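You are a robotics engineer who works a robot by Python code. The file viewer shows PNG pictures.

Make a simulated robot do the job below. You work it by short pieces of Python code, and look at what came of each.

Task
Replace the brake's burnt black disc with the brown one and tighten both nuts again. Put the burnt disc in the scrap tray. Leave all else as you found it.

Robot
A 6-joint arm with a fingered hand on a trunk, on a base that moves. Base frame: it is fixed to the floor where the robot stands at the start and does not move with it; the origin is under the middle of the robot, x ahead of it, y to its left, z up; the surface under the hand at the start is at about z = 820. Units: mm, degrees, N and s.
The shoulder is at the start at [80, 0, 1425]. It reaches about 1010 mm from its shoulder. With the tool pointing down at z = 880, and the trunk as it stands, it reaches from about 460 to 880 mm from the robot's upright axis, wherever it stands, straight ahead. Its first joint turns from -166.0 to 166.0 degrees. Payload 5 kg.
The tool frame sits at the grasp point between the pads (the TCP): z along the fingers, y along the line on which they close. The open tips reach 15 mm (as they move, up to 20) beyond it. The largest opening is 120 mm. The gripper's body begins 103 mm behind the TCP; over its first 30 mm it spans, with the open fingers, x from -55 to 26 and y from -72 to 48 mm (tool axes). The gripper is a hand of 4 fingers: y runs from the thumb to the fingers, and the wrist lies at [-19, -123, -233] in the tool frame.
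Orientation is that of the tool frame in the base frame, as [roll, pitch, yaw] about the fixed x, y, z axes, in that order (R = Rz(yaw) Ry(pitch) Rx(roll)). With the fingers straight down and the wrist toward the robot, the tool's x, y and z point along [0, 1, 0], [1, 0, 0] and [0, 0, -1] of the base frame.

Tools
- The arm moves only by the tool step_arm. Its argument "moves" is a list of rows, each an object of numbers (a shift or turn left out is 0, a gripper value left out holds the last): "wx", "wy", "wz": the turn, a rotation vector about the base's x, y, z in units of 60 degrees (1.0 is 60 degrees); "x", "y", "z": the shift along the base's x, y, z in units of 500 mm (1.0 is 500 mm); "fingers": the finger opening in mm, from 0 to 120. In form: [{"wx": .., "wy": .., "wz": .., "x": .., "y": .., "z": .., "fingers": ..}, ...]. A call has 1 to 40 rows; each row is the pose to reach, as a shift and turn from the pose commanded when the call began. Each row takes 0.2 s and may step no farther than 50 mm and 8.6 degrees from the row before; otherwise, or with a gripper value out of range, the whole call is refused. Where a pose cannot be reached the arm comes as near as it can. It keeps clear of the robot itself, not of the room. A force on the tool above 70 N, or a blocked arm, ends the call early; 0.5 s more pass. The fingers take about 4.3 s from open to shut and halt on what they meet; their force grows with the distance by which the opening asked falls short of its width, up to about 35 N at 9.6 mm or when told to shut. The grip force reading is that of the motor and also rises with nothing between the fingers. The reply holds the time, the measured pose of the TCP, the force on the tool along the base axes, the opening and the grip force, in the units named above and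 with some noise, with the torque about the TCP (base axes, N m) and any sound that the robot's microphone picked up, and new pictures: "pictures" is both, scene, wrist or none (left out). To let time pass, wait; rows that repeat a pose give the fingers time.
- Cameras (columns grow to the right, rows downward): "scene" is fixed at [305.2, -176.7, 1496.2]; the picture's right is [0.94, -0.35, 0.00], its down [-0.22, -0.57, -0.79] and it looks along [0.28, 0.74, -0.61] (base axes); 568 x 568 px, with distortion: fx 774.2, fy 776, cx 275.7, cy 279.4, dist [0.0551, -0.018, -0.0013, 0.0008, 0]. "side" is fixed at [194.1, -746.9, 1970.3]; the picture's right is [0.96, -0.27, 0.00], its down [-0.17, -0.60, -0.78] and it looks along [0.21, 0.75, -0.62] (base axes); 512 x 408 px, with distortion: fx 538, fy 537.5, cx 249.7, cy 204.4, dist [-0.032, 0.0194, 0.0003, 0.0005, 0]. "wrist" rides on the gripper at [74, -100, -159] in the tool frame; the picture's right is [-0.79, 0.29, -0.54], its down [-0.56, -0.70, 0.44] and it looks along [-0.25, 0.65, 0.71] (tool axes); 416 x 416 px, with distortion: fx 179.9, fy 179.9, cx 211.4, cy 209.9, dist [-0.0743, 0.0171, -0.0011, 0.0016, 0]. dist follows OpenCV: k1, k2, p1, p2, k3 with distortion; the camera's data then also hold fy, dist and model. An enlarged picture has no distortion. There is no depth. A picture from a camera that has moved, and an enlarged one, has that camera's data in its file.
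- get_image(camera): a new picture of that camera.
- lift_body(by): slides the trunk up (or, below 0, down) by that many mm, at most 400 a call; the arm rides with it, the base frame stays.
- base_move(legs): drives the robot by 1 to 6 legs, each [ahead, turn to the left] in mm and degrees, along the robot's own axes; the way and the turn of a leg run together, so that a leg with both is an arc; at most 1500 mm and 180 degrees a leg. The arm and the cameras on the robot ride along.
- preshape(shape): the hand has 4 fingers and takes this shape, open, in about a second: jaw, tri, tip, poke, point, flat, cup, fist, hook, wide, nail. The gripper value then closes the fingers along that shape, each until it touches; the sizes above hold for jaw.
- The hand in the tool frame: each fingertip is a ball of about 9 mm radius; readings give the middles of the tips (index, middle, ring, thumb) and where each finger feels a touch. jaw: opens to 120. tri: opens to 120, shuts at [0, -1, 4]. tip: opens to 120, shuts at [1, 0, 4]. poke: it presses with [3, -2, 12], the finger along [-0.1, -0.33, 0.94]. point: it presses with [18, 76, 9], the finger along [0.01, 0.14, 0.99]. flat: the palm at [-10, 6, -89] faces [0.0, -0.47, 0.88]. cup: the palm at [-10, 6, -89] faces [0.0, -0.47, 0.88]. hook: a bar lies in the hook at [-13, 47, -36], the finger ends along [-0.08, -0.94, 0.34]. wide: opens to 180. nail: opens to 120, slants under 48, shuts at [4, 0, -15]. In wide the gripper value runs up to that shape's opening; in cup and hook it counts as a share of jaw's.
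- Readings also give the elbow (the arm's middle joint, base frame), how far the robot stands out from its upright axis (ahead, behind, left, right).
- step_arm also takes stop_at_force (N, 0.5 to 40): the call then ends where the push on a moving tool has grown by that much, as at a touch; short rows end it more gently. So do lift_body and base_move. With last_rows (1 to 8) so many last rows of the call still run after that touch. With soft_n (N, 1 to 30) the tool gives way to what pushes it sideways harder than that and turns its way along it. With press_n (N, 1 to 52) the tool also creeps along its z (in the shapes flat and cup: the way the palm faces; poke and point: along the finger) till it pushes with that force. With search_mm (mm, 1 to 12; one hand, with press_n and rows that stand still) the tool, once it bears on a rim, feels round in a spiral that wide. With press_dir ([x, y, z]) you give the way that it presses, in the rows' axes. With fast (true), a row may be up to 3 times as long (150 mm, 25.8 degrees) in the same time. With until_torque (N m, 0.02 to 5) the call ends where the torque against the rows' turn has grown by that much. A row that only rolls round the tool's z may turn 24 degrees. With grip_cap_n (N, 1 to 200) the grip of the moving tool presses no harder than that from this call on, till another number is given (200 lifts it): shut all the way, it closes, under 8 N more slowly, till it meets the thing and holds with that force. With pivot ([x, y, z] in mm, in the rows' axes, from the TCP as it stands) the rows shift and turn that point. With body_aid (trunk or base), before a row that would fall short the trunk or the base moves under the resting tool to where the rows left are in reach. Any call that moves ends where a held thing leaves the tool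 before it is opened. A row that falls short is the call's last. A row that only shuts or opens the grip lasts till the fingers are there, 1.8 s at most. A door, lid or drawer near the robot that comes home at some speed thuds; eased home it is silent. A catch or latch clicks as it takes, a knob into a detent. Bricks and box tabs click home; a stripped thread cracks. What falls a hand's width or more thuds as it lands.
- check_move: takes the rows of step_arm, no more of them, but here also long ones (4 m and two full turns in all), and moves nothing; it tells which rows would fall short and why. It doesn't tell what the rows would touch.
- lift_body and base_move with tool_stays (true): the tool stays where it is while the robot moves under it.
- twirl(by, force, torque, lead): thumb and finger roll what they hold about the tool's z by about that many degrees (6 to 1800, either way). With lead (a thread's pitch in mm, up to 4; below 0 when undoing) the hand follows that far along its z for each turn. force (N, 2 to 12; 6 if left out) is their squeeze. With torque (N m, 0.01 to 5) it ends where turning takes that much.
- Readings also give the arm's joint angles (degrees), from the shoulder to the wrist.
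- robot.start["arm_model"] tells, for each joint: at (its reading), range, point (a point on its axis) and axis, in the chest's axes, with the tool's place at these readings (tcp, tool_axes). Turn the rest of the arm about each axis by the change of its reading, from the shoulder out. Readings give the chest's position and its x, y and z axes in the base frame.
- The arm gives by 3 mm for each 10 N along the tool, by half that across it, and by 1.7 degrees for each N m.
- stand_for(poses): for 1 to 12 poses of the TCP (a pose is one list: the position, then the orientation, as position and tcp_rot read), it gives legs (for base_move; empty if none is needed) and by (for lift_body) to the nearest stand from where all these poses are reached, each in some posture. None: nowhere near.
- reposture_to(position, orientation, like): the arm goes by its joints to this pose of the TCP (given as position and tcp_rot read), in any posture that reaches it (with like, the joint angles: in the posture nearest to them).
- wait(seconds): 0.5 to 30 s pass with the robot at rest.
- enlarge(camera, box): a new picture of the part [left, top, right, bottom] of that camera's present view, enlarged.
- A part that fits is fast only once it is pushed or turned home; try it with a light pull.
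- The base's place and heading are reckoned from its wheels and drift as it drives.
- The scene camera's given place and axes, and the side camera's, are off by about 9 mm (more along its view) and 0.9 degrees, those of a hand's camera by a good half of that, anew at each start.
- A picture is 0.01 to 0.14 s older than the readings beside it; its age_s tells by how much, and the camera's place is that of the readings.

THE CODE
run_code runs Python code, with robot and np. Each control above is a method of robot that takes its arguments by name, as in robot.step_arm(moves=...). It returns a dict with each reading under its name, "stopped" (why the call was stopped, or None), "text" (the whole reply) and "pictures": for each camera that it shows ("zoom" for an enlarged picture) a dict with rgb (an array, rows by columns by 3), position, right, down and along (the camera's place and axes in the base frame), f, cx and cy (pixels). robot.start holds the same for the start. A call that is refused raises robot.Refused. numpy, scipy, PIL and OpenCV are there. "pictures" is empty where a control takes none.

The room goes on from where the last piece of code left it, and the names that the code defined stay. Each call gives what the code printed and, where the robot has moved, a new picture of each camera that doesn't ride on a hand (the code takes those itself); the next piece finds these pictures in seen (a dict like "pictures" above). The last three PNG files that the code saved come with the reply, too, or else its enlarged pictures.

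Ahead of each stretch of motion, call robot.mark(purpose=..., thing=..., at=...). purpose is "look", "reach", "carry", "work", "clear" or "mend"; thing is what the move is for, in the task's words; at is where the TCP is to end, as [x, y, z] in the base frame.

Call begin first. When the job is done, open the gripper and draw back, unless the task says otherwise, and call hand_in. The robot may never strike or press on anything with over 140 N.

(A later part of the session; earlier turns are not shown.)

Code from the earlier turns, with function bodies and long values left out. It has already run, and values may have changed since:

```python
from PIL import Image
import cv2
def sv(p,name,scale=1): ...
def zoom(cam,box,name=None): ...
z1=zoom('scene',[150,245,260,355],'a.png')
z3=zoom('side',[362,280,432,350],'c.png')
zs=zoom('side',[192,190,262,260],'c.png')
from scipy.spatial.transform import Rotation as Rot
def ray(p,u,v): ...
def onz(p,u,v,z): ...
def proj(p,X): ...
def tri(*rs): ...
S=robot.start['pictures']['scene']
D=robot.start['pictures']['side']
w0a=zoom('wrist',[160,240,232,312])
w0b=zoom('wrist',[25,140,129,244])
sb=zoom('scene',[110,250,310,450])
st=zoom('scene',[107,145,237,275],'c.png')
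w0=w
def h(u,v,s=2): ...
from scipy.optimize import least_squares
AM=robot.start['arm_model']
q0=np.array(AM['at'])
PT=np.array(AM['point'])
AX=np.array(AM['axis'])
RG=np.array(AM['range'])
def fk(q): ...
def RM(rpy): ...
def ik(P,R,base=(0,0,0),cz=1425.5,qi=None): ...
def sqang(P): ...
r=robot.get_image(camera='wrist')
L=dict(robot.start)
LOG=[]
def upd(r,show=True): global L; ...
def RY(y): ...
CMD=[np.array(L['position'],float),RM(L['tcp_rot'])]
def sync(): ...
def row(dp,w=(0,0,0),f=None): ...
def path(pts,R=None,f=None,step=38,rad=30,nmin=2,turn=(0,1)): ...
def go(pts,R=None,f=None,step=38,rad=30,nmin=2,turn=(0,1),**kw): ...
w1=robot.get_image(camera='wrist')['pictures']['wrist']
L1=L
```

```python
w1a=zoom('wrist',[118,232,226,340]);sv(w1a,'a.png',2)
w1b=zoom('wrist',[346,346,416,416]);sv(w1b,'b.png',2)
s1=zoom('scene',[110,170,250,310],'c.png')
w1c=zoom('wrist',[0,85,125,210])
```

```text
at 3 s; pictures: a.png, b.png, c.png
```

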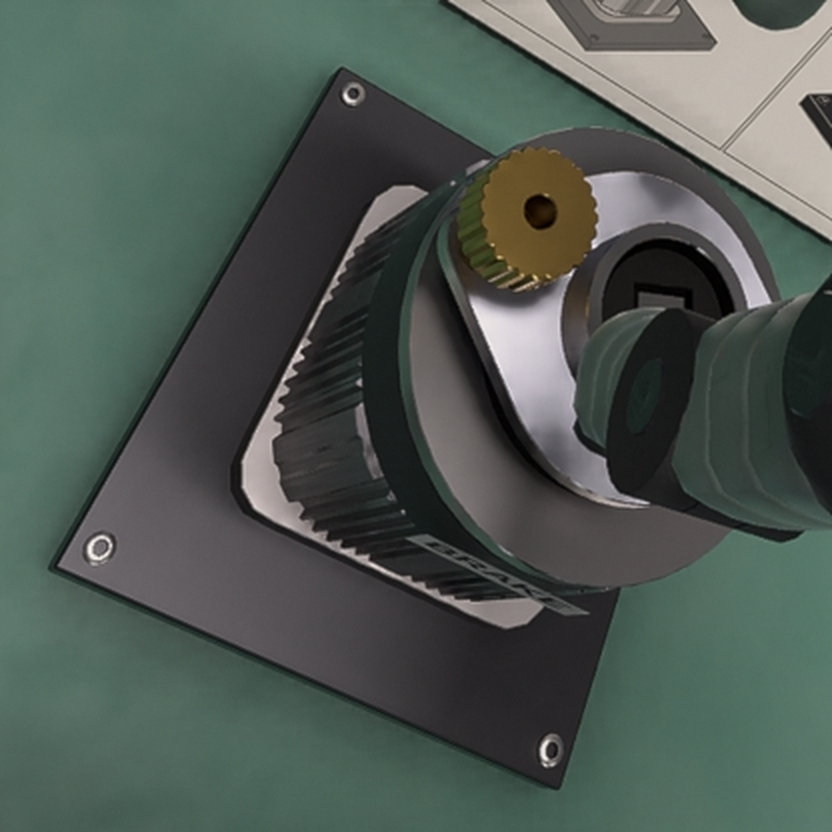

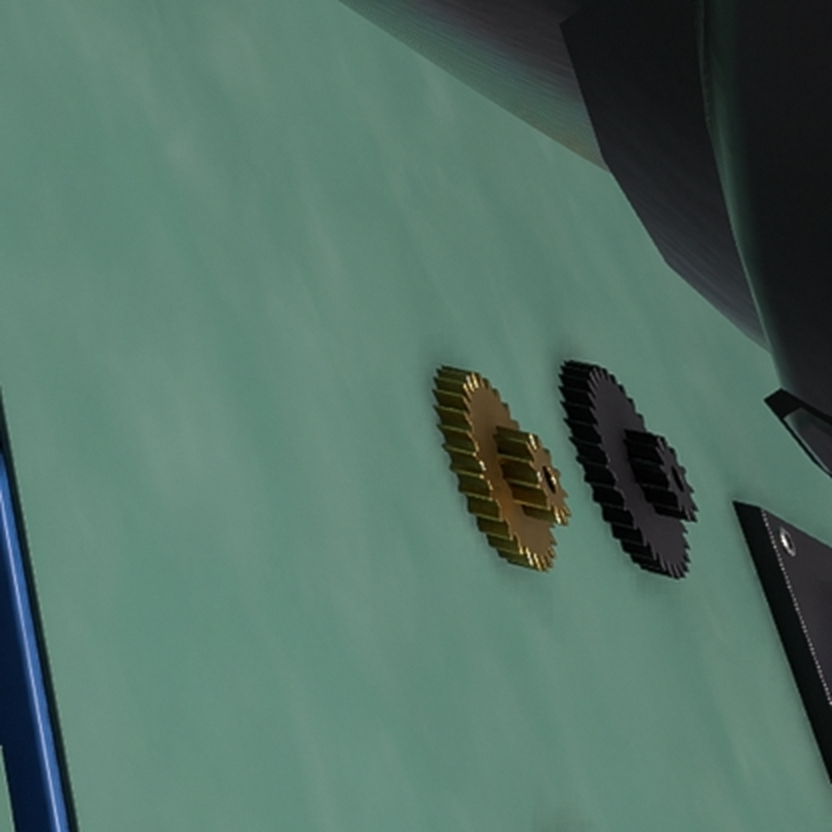

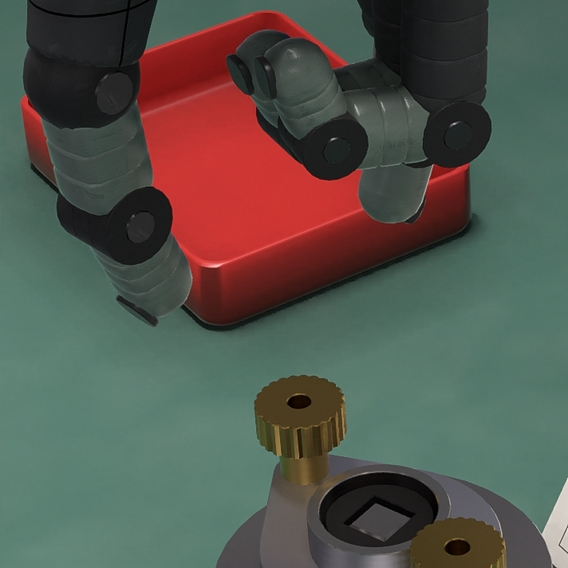

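```python
robot.mark(purpose='reach',thing='far nut',at=[449,515,1030])
r=upd(robot.base_move(legs=[[0,60],[140,0]],tool_stays=True))
print(r['robot x, y, heading'],r['elbow'],r['stands out'])
sync();L2=L
w2a=zoom('wrist',[118,232,226,340]);sv(w2a,'a.png',2)
s2=zoom('scene',[110,170,250,310],'c.png')
w2=robot.get_image(camera='wrist')['pictures']['wrist']
```

```text
time: 15.1 | position: [441.1, 520.5, 1030.7] | tcp_rot: [180.0, 0.0, 106.6] | force: [0.1, 0.3, 0.0] | torque: [0.0, -0.01, 0.05] | opening: 54.0 | grip_force: 0.1 | shape: tip | fingertips: [[0.3, 35.9, 5.2], [-11.2, -3.5, -55.5], [-32.5, -7.7, -64.7], [-0.2, -37.9, 4.0]] | joint angles: [9.7, 9.3, 0.0, 130.5, -21.0, -106.9, 22.5] | chest position: [68.9, 122.1, 1426.1]
[68.8, 121.2, 60.8] [170.5, 274.5, 1028.0] [584.0, 296.0, 338.0, 338.0]
at 15 s; pictures: scene, side, a.png, c.png
```

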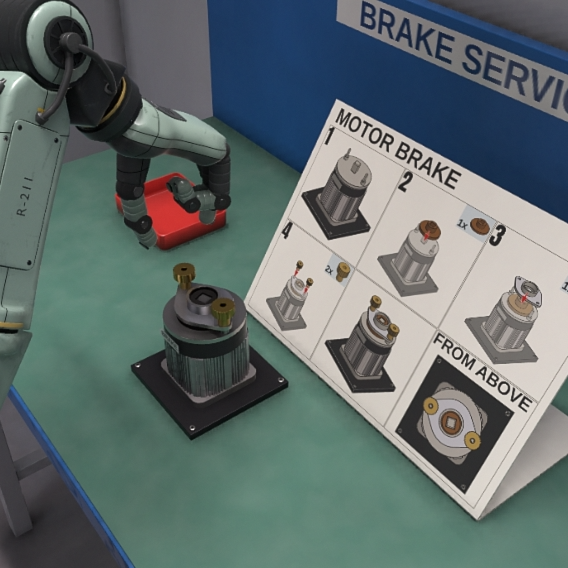

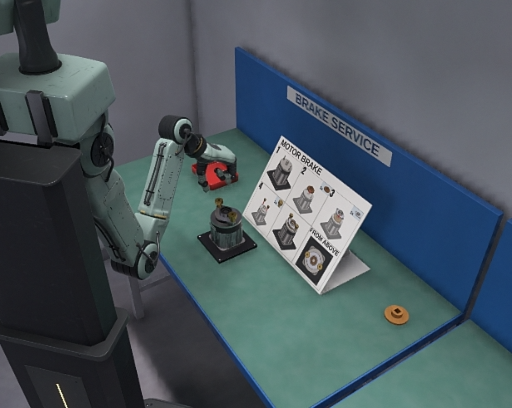

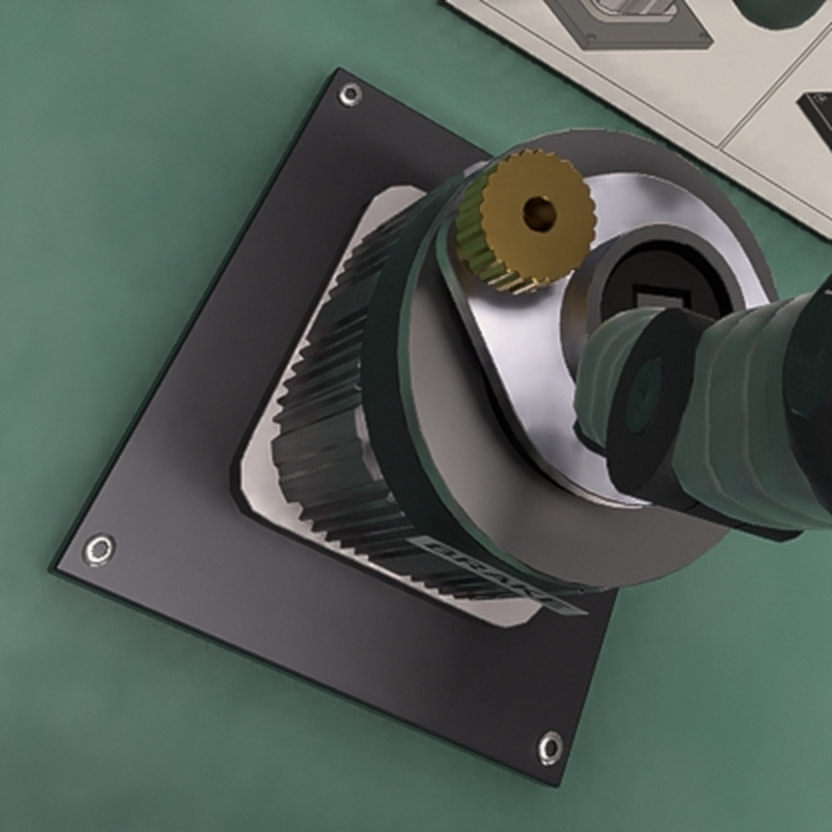

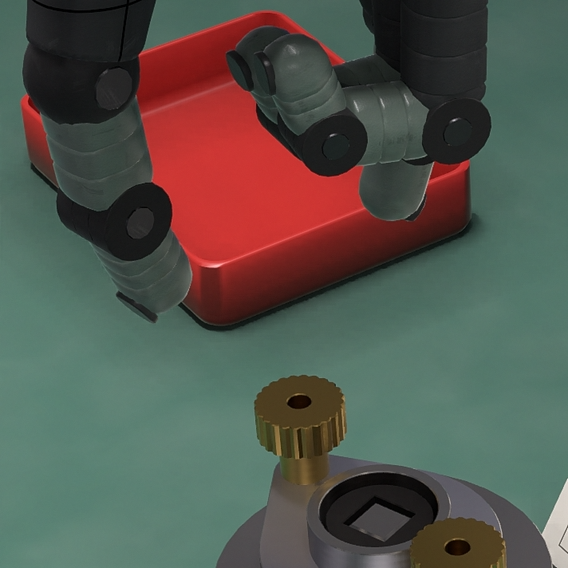

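```python
def tipsW(l): 
    return np.array(l['position'])+np.array(l['fingertips'])@RM(l['tcp_rot']).T
def grid(p,name,s=2,stepg=50,pts=None,circ=None,crop=None):
    im=cv2.resize(p['rgb'],None,fx=s,fy=s,interpolation=cv2.INTER_CUBIC)
    im=(255*(im/255.)**0.7).astype(np.uint8)
    H,W=p['rgb'].shape[:2]
    T=lambda u:int(round((u+.5)*s-.5))
    if stepg:
      for u in range(0,W,stepg):
        for v in range(0,H,stepg):
            cv2.drawMarker(im,(T(u),T(v)),(255,255,0),cv2.MARKER_CROSS,5,1)
        cv2.putText(im,str(u),(T(u)+2,12),0,0.4,(255,255,0),1);cv2.putText(im,str(u),(2,T(u)-2),0,0.4,(255,255,0),1)
    if pts is not None:
        for u,v in np.atleast_2d(pts):
            if abs(u)<5000 and abs(v)<5000: cv2.circle(im,(T(u),T(v)),1,(255,0,255),-1)
    if circ:
        for u,v,r_ in circ: cv2.circle(im,(T(u),T(v)),int(r_*s),(255,0,255),1,cv2.LINE_AA)
    Image.fromarray(im).save(name)
w2f=zoom('wrist',[165,210,255,300])
tp=tipsW(L)[[0,3]]
def tipc(p,tp,r_=9):
    return [(*proj(p,t),r_*p['f']/((t-p['position'])@p['along'])) for t in tp]
grid(w2f,'a.png',circ=tipc(w2f,tp));print(tipc(w2f,tp))
s2f=zoom('scene',[125,190,225,290]);grid(s2f,'b.png',s=1.6,circ=tipc(s2f,tp));print(tipc(s2f,tp))
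Rt=RM(L['tcp_rot'])
for l,p in((robot.start,w0a),(L1,w1a),(L2,w2a),(L2,w2f)):
    Rt=RM(l['tcp_rot']);print(p['position'],Rt.T@(p['position']-l['position']),np.round(Rt.T@p['along'],4).tolist(),np.round(Rt.T@p['right'],4).tolist())
print(s2f['position'],s2f['along'].tolist())
```

```text
[(np.float64(241.78932281825576), np.float64(65.36401558158089), np.float64(32.44759301984784)), (np.float64(156.27831533740311), np.float64(320.6611621120497), np.float64(41.50441306141333))]
[(np.float64(392.52083435857156), np.float64(151.64657768153864), np.float64(46.123223805535716)), (np.float64(59.31122717981191), np.float64(278.36168536204013), np.float64(48.16313351313302))]
[ 292.   670.5 1286.4] [  72.9  -101.68 -158.52] [-0.2527, 0.6547, 0.7124] [-0.7893, 0.2864, -0.5432]
[ 332.9  555.3 1189. ] [  72.59  -99.4  -158.37] [-0.2498, 0.6521, 0.7157] [-0.791, 0.289, -0.5394]
[ 324.   561.7 1189.8] [  72.94 -100.45 -159.1 ] [-0.2519, 0.6544, 0.713] [-0.7895, 0.2872, -0.5425]
[ 324.   561.7 1189.8] [  72.94 -100.45 -159.1 ] [-0.2519, 0.6544, 0.713] [-0.7895, 0.2872, -0.5425]
[ 305.2 -176.7 1496.2] [0.2791, 0.7403, -0.6116]
at 15 s; pictures: a.png, b.png
```

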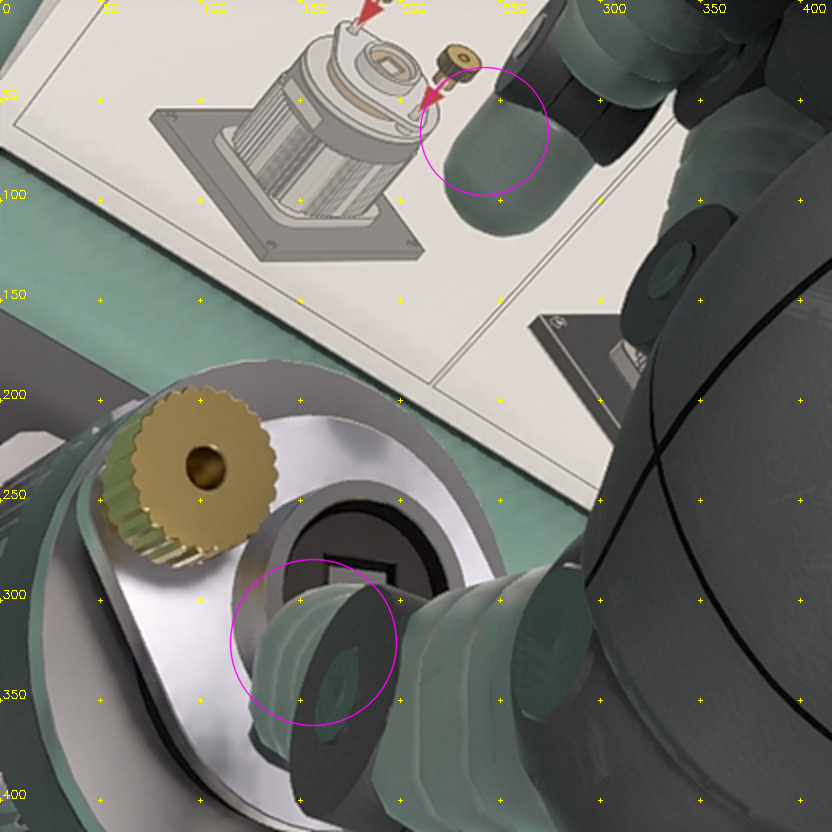

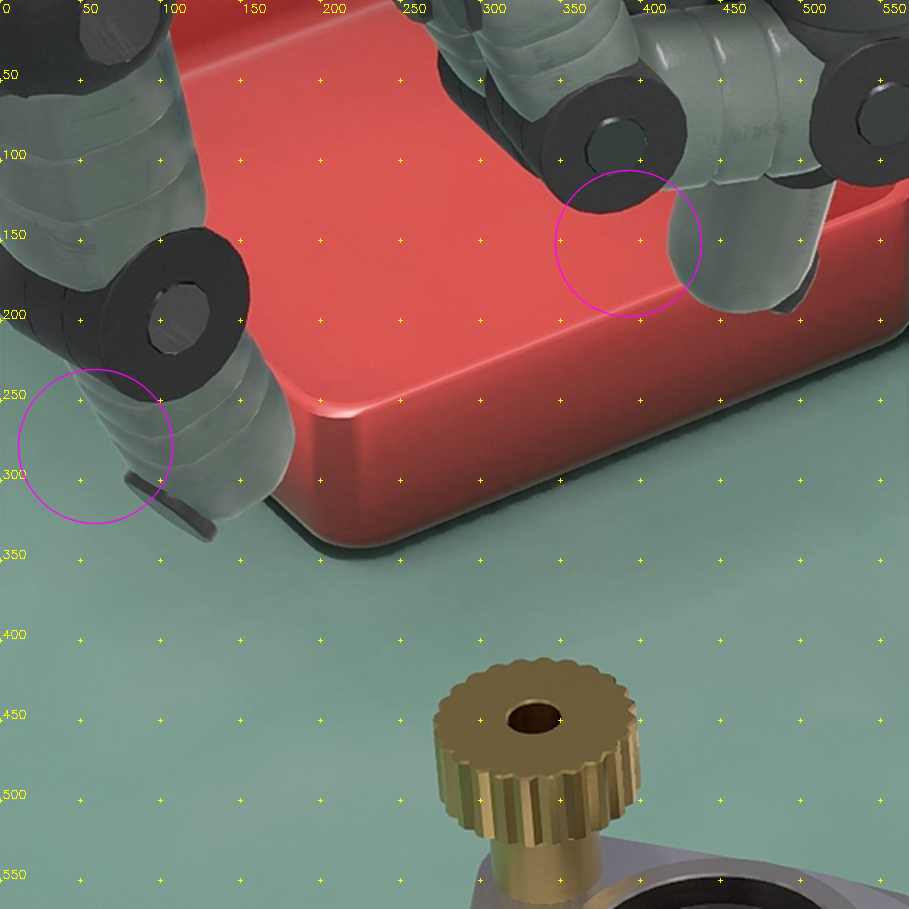

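```python
def camR(p): return np.stack([p['right'],p['down'],p['along']],1)
def adj(p,e,dr=None,pe=None):
    q=dict(p);Rc=camR(p)
    pos=np.array(p['position'])+Rc@e[:3];Rn=Rc@Rot.from_rotvec(np.radians(e[3:6])).as_matrix()
    if pe is not None:
        pos=pos+pe[:3];Rn=Rot.from_rotvec(np.radians(pe[3:])).as_matrix()@Rn
    if dr is not None:
        Rd=RM([0,0,dr[2]]);c=np.array([450,515,0.]);pos=Rd@(pos-c)+c+[dr[0],dr[1],0];Rn=Rd@Rn
    q.update(position=pos,right=Rn[:,0],down=Rn[:,1],along=Rn[:,2]);return q
# nominal mount of the wrist camera, from the readings so far
MR=Rot.from_matrix([RM(l['tcp_rot']).T@camR(p) for l,p in((robot.start,w0a),(L1,w1a),(L2,w2a))]).mean().as_matrix()
MP=np.array([73.6,-100.3,-158.7])
def tcp_of(p):
    Rt=camR(p)@MR.T;return p['position']-Rt@MP,Rt
OBS=[('s',z1,'A',(174,124)),('s',s2f,'A',(333.5,449)),('s',z1,'B',(376,309)),('s',sb,'S1',(78,326)),('s',sb,'S2',(233.5,504)),('s',sb,'S3',(484.5,368)),
('s',st,'l1',(78,273)),('s',st,'l2',(176,360)),('s',S,'bt',(336,99)),('s',s2f,'i2',(463,150)),('s',s2f,'t2',(137,275)),
('d',zs,'A',(208.5,59)),('d',zs,'B',(288,141)),('d',zs,'S1',(97,269)),('d',zs,'S2',(212,405)),('d',zs,'S3',(416,316)),('d',D,'bt',(282.5,135.5)),
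('w0',w0a,'A',h(551,317)),('w0',w0a,'S1',h(112,727)),('w0',w0a,'S4',h(205,157)),('w0',w0b,'l1',h(229,528)),('w0',w0b,'l2',h(506,603)),('w0',w0,'bt',h(449,283)),
('w1',w1a,'A',h(540,211)),('w1',w1a,'S1',h(99,548)),('w1',w1a,'S2',h(550,750)),('w1',w1a,'S4',h(353,93)),('w1',w1,'bt',h(497,214)),('w1',w1,'l1',h(57,292)),('w1',w1,'l2',h(127,335)),
('w2',w2a,'A',h(539.5,214)),('w2',w2a,'S1',h(99,550)),('w2',w2a,'S2',h(550,748)),('w2',w2a,'S4',h(350,93)),('w2',w2f,'i2',(252,88)),('w2',w2f,'t2',(163,332))]
TIPS={'i2':('w2',w2f,L2['fingertips'][0]),'t2':('w2',w2f,L2['fingertips'][3])}
FREE={'l1':[440,850,850],'l2':[460,786,850],'bt':[688,632,1081]}
def BA(verbose=True):
    poses=sorted({o[0] for o in OBS if o[0][0]=='w'})
    names=[('es',6),('ed',6),('ew',6),('dr',3),('g',8)]+[(k,3) for k in FREE]+[(k,6) for k in poses]
    def unp(x):
        d={};i=0
        for k,n in names: d[k]=x[i:i+n];i+=n
        return d
    x0=np.concatenate([np.zeros(21),[455,487,830,88,16.5,965,40,16.5]]+[FREE[k] for k in FREE]+[np.zeros(6*len(poses))])
    def pts(d):
        cx,cy,zs_,rs,a,zn,rn,b=d['g'];P={k:d[k] for k in FREE}
        for k,an in (('S1',135),('S2',225),('S3',315),('S4',45)):
            P[k]=np.array([cx+rs*np.cos(np.radians(a+an)),cy+rs*np.sin(np.radians(a+an)),zs_])
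        for k,an in (('A',90),('B',270)):
            P[k]=np.array([cx+rn*np.cos(np.radians(b+an)),cy+rn*np.sin(np.radians(b+an)),zn])
        for k,(pn,p,t) in TIPS.items():
            T,Rt=tcp_of(adj(p,np.zeros(6),None,d[pn]));P[k]=T+Rt@np.array(t)
        return P
    def res(x,show=False):
        d=unp(x);P=pts(d);r=[]
        for c,p,k,uv in OBS:
            q=adj(p,d['es'],d['dr']) if c=='s' else adj(p,d['ed'],d['dr']) if c=='d' else adj(p,d['ew'],d['dr'] if c in('w0','w1') else None,d[c])
            e=proj(q,P[k])-uv;sg=4 if k in TIPS else 0.8
            if show: print(c,k,e,end='; ')
            r+=list(e/sg)
        r+=list(d['es']/[5,5,8,.55,.55,.55])+list(d['ed']/[5,5,8,.55,.55,.55])+list(d['ew']/[3,3,4,.3,.3,.3])+list(d['dr']/[10,10,1])
        for k in poses: r+=list(d[k]/[.7,.7,.7,.12,.12,.12])
        return np.array(r)
    s=least_squares(res,x0,loss='soft_l1');d=unp(s.x)
    if verbose:
        res(s.x,True);print();print(s.cost)
        for k in d: print(k,d[k])
    return d,pts(d)
CAL,PP=BA();print(PP['A'],PP['B'],tcp_of(w2f)[0])
def cS(p): return adj(p,CAL['es'],CAL['dr'])
def cD(p): return adj(p,CAL['ed'],CAL['dr'])
def cW(p): return adj(p,CAL['ew'])
```

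```text
s A [0.07 0.4 ]; s A [-0.12 -0.51]; s B [-0.08  0.04]; s S1 [0.24 0.11]; s S2 [-0.03 -0.16]; s S3 [0.18 0.09]; s l1 [-0.08  0.09]; s l2 [-0.02 -0.03]; s bt [0.26 0.12]; s i2 [2.26 1.24]; s t2 [-4.25 -1.4 ]; d A [0.16 0.06]; d B [-0.19 -0.04]; d S1 [-0.32 -0.45]; d S2 [0.21 0.14]; d S3 [0.24 0.17]; d bt [-0.92  0.35]; w0 A [0.22 0.12]; w0 S1 [ 0.33 -0.54]; w0 S4 [-0.52  0.38]; w0 l1 [ 0.06 -0.03]; w0 l2 [-0.08 -0.01]; w0 bt [ 0.65 -0.13]; w1 A [-0.3  0.2]; w1 S1 [-0.07 -0.27]; w1 S2 [0.43 0.25]; w1 S4 [-0.29 -0.13]; w1 bt [-0.38 -0.3 ]; w1 l1 [ 0.1  -0.56]; w1 l2 [0.33 0.2 ]; w2 A [-0.1  -0.11]; w2 S1 [-0.01 -0.32]; w2 S2 [0.12 0.21]; w2 S4 [-0.07  0.44]; w2 i2 [-4.04 -6.11]; w2 t2 [3.42 2.74]; 
10.972991345977682
es [-1.9  -2.35 -7.02 -0.28 -0.12 -0.44]
ed [ 0.22  0.21 -1.02  0.09 -0.11  0.07]
ew [-1.71 -4.23 -4.92  0.16  0.17 -0.1 ]
dr [-7.44  5.64  0.79]
g [455.07 484.91 833.32  88.63  17.56 966.13  39.77  17.65]
l1 [426.45 862.18 846.54]
l2 [447.78 796.46 846.65]
bt [ 676.43  643.84 1085.14]
w0 [ 0.39 -0.4   0.16 -0.05 -0.13  0.  ]
w1 [-0.38  0.44 -0.06  0.04  0.03  0.02]
w2 [ 0.03 -0.02 -0.16 -0.02  0.02 -0.01]
[443.02 522.81 966.13] [467.13 447.01 966.13] [ 441.32  519.78 1031.23]
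at 15 s; pictures: none, as the robot has not moved
```

```python
YAW=107.6
CMD[0],CMD[1]=tcp_of(w2f)
robot.mark(purpose='reach',thing='far nut',at=[443.4,522.9,965])
go([[443.4,522.9,1000],[443.4,522.9,965]],RY(YAW),f=38,step=20)
L3=L
w3f=zoom('wrist',[165,205,245,285]);print(tcp_of(w3f)[0])
s3f=zoom('scene',[135,225,235,325])
def ring(c,r_,n=40): return np.array([[c[0]+r_*np.cos(a),c[1]+r_*np.sin(a),c[2]] for a in np.linspace(0,2*np.pi,n,endpoint=False)])
def tipsP(p,l):
    T,Rt=tcp_of(p);return T+np.array(l['fingertips'])@Rt.T
tp=tipsP(w3f,L)[[0,3]]
M=np.r_[ring(PP['A'],12.8),[PP['A']]]
grid(w3f,'a.png',circ=tipc(cW(w3f),tp),pts=proj(cW(w3f),M))
grid(s3f,'b.png',s=1.6,circ=tipc(cS(s3f),tp),pts=proj(cS(s3f),M))
```

```text
time: 16.5 | position: [443.2, 525.7, 965.3] | tcp_rot: [179.9, -0.1, 107.7] | force: [0.7, -0.3, -0.5] | torque: [-0.03, 0.0, -0.01] | opening: 37.2 | grip_force: 0.1 | shape: tip | fingertips: [[0.5, 28.1, 4.9], [-11.2, -3.5, -55.5], [-32.5, -7.7, -64.7], [-0.5, -28.6, 3.2]] | joint angles: [9.9, 3.4, 0.0, 124.2, -19.3, -95.1, 26.0] | joints allow a turn about the tool's z of: [40.0, -100.0] | chest position: [68.9, 122.2, 1426.1]
[443.04 523.37 965.33]
at 16 s; pictures: scene, side, a.png, b.png
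```

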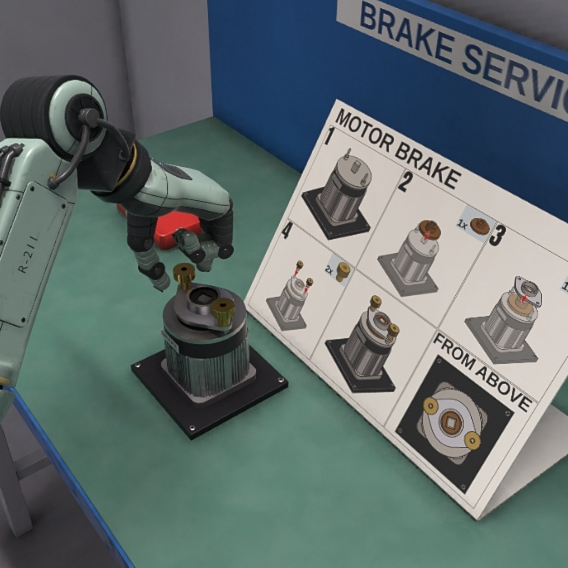

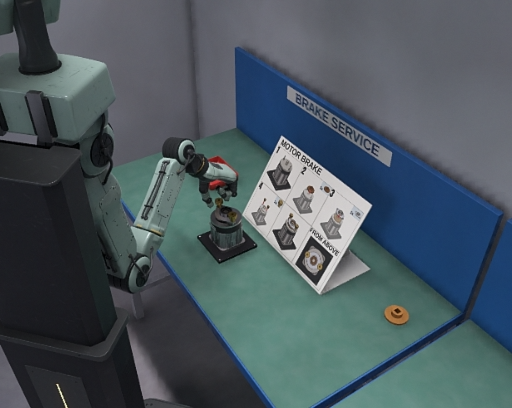

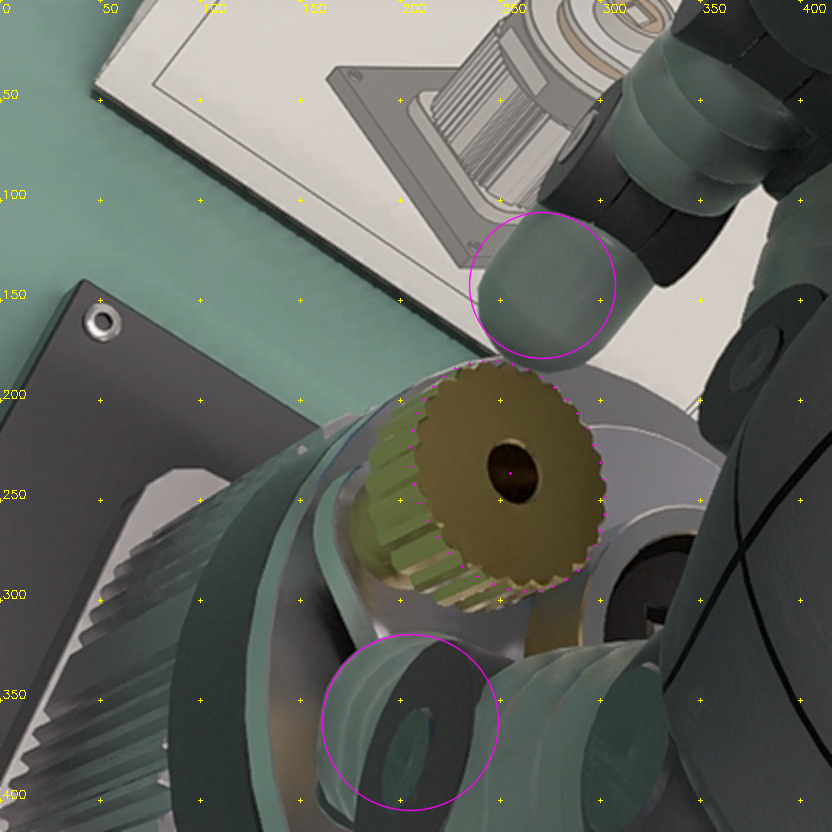

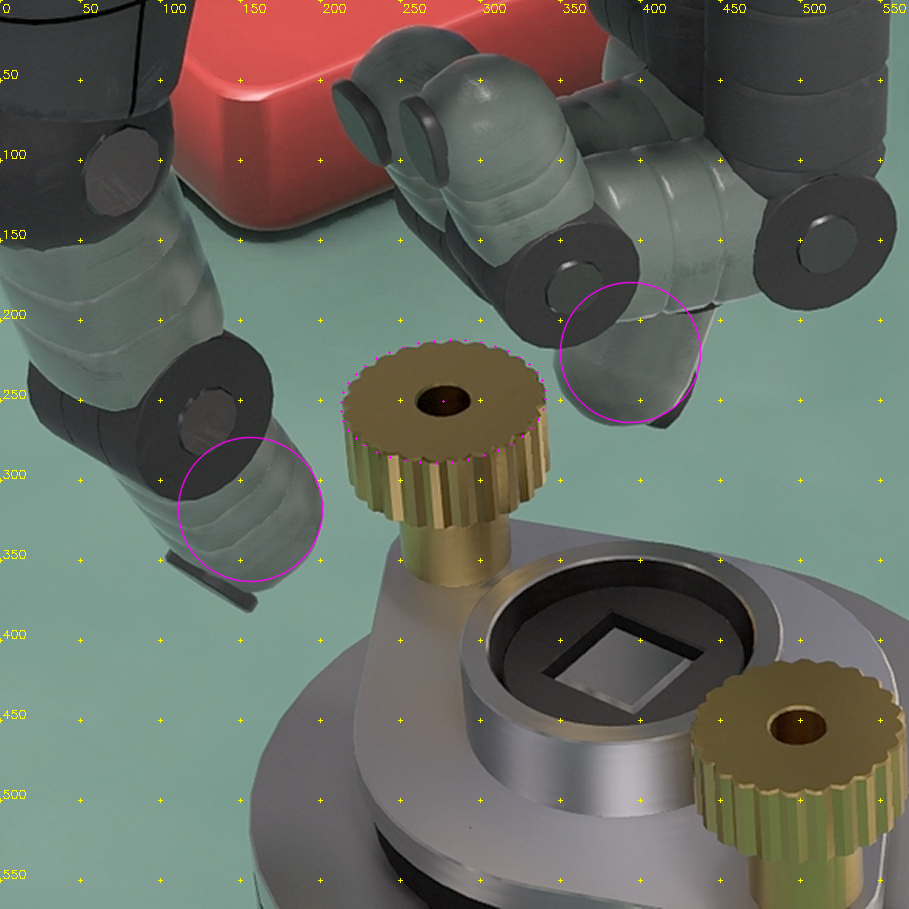

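```python
robot.mark(purpose='work',thing='far nut',at=[443.4,522.9,967])
r=upd(robot.twirl(by=-360,force=8,lead=-1.5))
w4f=zoom('wrist',[165,205,245,285]);print(tcp_of(w4f)[0])
s4f=zoom('scene',[135,225,235,325])
tp=tipsP(w4f,L)[[0,3]]
grid(w4f,'a.png',circ=tipc(cW(w4f),tp),pts=proj(cW(w4f),M))
grid(s4f,'b.png',s=1.6,circ=tipc(cS(s4f),tp),pts=proj(cS(s4f),M))
```

```text
time: 73.2 | position: [443.5, 525.7, 968.1] | tcp_rot: [-179.4, 0.3, 168.2] | force: [0.2, 0.5, 1.0] | mean force: [-0.12, -0.05, 0.04] | torque: [0.02, 0.01, 0.0] | opening: 29.1 | grip_force: 0.0 | shape: tip | fingertips: [[0.5, 23.9, 4.4], [-11.0, -4.1, -60.9], [-32.7, -8.2, -66.7], [1.2, -24.5, 4.4]] | joint angles: [28.1, 8.3, 0.0, 118.9, 25.3, -98.7, -35.4] | chest position: [69.0, 122.2, 1426.1] | fingers rolled: -360.0 | strokes: 6
[444.15 524.24 969.08]
at 73 s; pictures: scene, side, a.png, b.png
```

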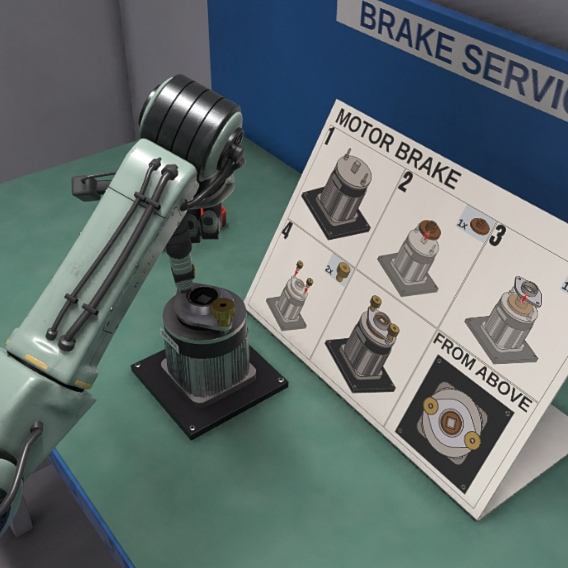

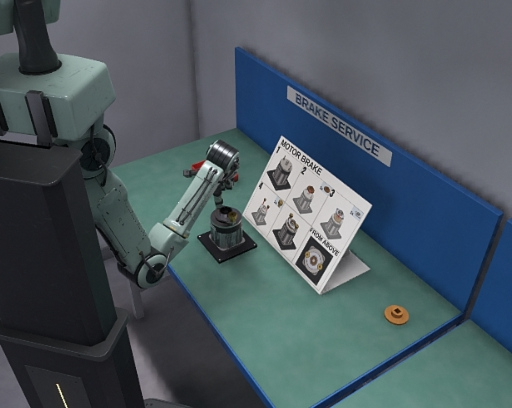

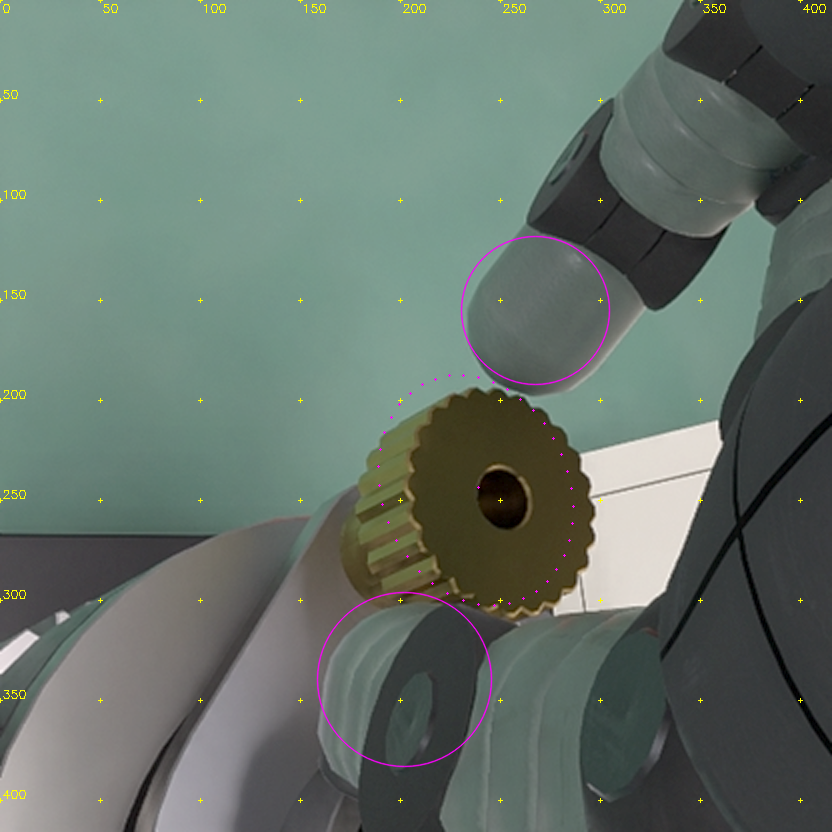

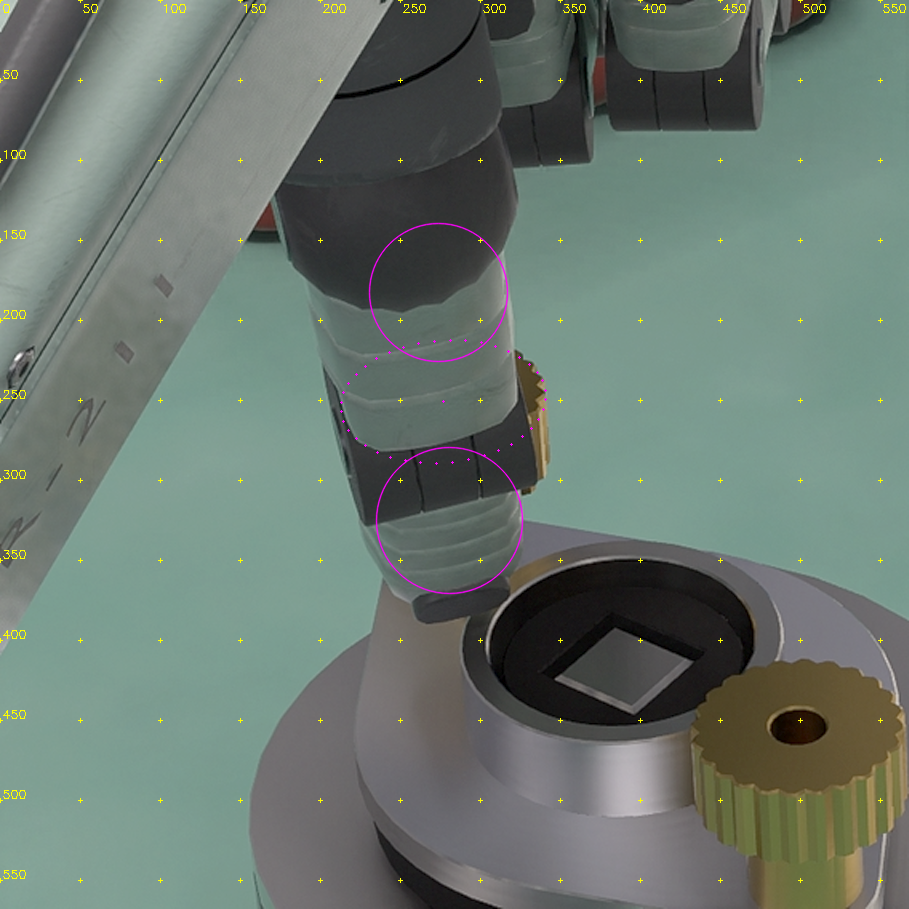

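```python
print(L['text'])
L4=L
w4=robot.get_image(camera='wrist')['pictures']['wrist']
print({k:proj(cW(w4),PP[k]) for k in PP})
w4a=zoom('wrist',[100,220,220,340]);grid(w4a,'a.png',pts=proj(cW(w4a),[PP[k] for k in('S1','S2','S3','S4','A','B')]))
a=np.concatenate([s3f['rgb'][200:380,290:380],s4f['rgb'][200:380,290:380]],1)
sv(a,'b.png',5)
grid(w4,'c.png',pts=proj(cW(w4),[PP[k] for k in PP]))
```

```text
time: 73.2
position: [443.5, 525.7, 968.1]
tcp_rot: [-179.4, 0.3, 168.2]
force: [0.2, 0.5, 1.0]
mean force: [-0.12, -0.05, 0.04]
torque: [0.02, 0.01, 0.0]
opening: 29.1
grip_force: 0.0
shape: tip
fingertips: [[0.5, 23.9, 4.4], [-11.0, -4.1, -60.9], [-32.7, -8.2, -66.7], [1.2, -24.5, 4.4]]
joint angles: [28.1, 8.3, 0.0, 118.9, 25.3, -98.7, -35.4]
elbow: [190.9, 242.5, 1025.5]
trunk travel left (down, up): [-704.0, 136.0]
robot x, y, heading: [68.7, 121.1, 60.8]
stands out: [593.0, 296.0, 338.0, 338.0]
chest position: [69.0, 122.2, 1426.1]
chest axes: [[0.4861, 0.8739, 0.0], [-0.8739, 0.4861, 0.0001], [0.0001, 0.0, 1.0]]
fingers rolled: -360.0
strokes: 6
{'l1': array([197.91, 143.78]), 'l2': array([200.6 , 163.38]), 'bt': array([378.95, 207.07]), 'S1': array([129.3 , 258.72]), 'S2': array([125.04, 354.58]), 'S3': array([206.42, 334.75]), 'S4': array([198.64, 259.58]), 'A': array([210.82, 252.42]), 'B': array([221.46, 332.78]), 'i2': array([271.73, 239.8 ]), 't2': array([210.68, 232.8 ])}
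at 73 s; pictures: a.png, b.png, c.png
```

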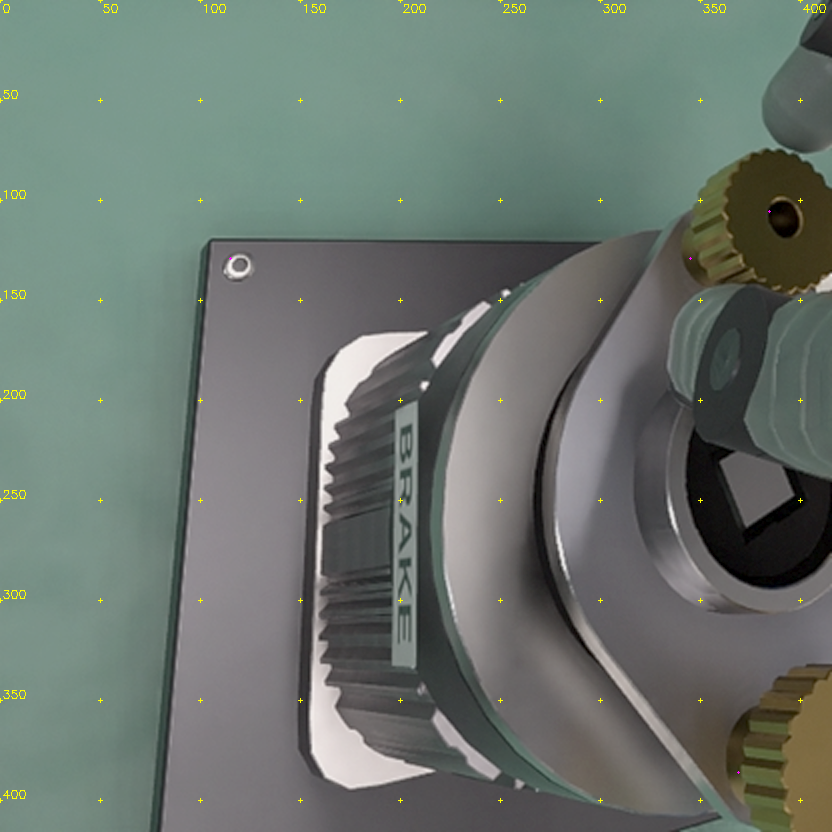

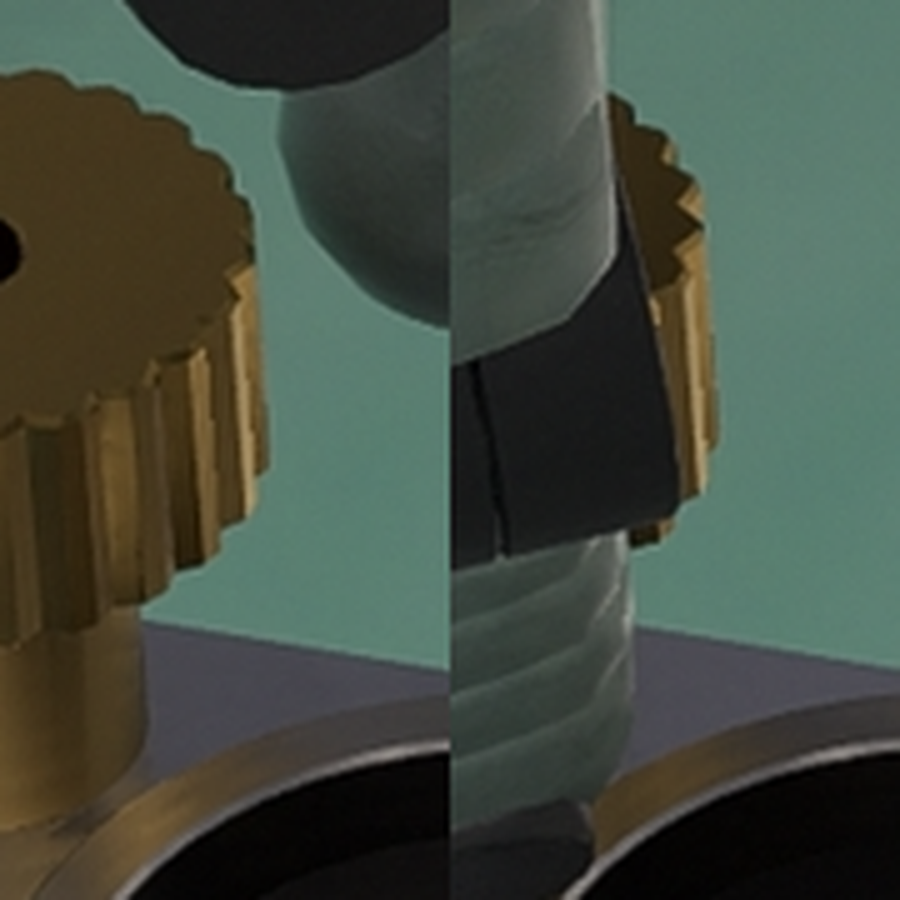

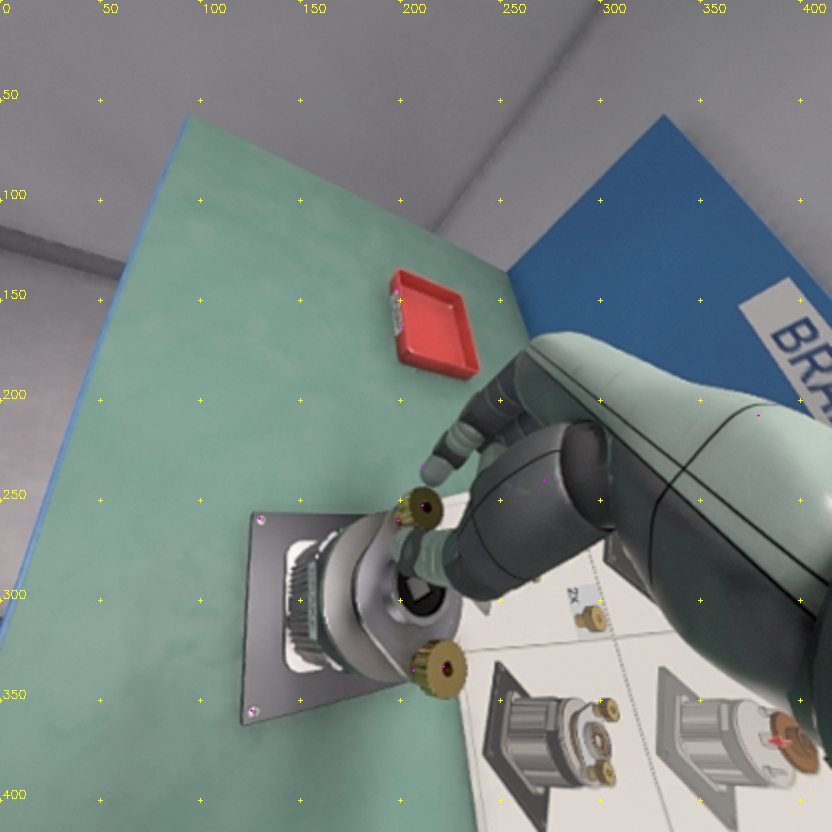

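```python
w4b=zoom('wrist',[115,260,240,385]);grid(w4b,'a.png',pts=proj(cW(w4b),[PP[k] for k in('S1','S2','B')]))
w4c=zoom('wrist',[180,125,250,195]);grid(w4c,'b.png',pts=proj(cW(w4c),[PP[k] for k in('l1','l2')]))
w4d=zoom('wrist',[180,275,255,350]);grid(w4d,'c.png',pts=proj(cW(w4d),[PP[k] for k in('A','B')]))
```

```text
at 73 s; pictures: a.png, b.png, c.png
```

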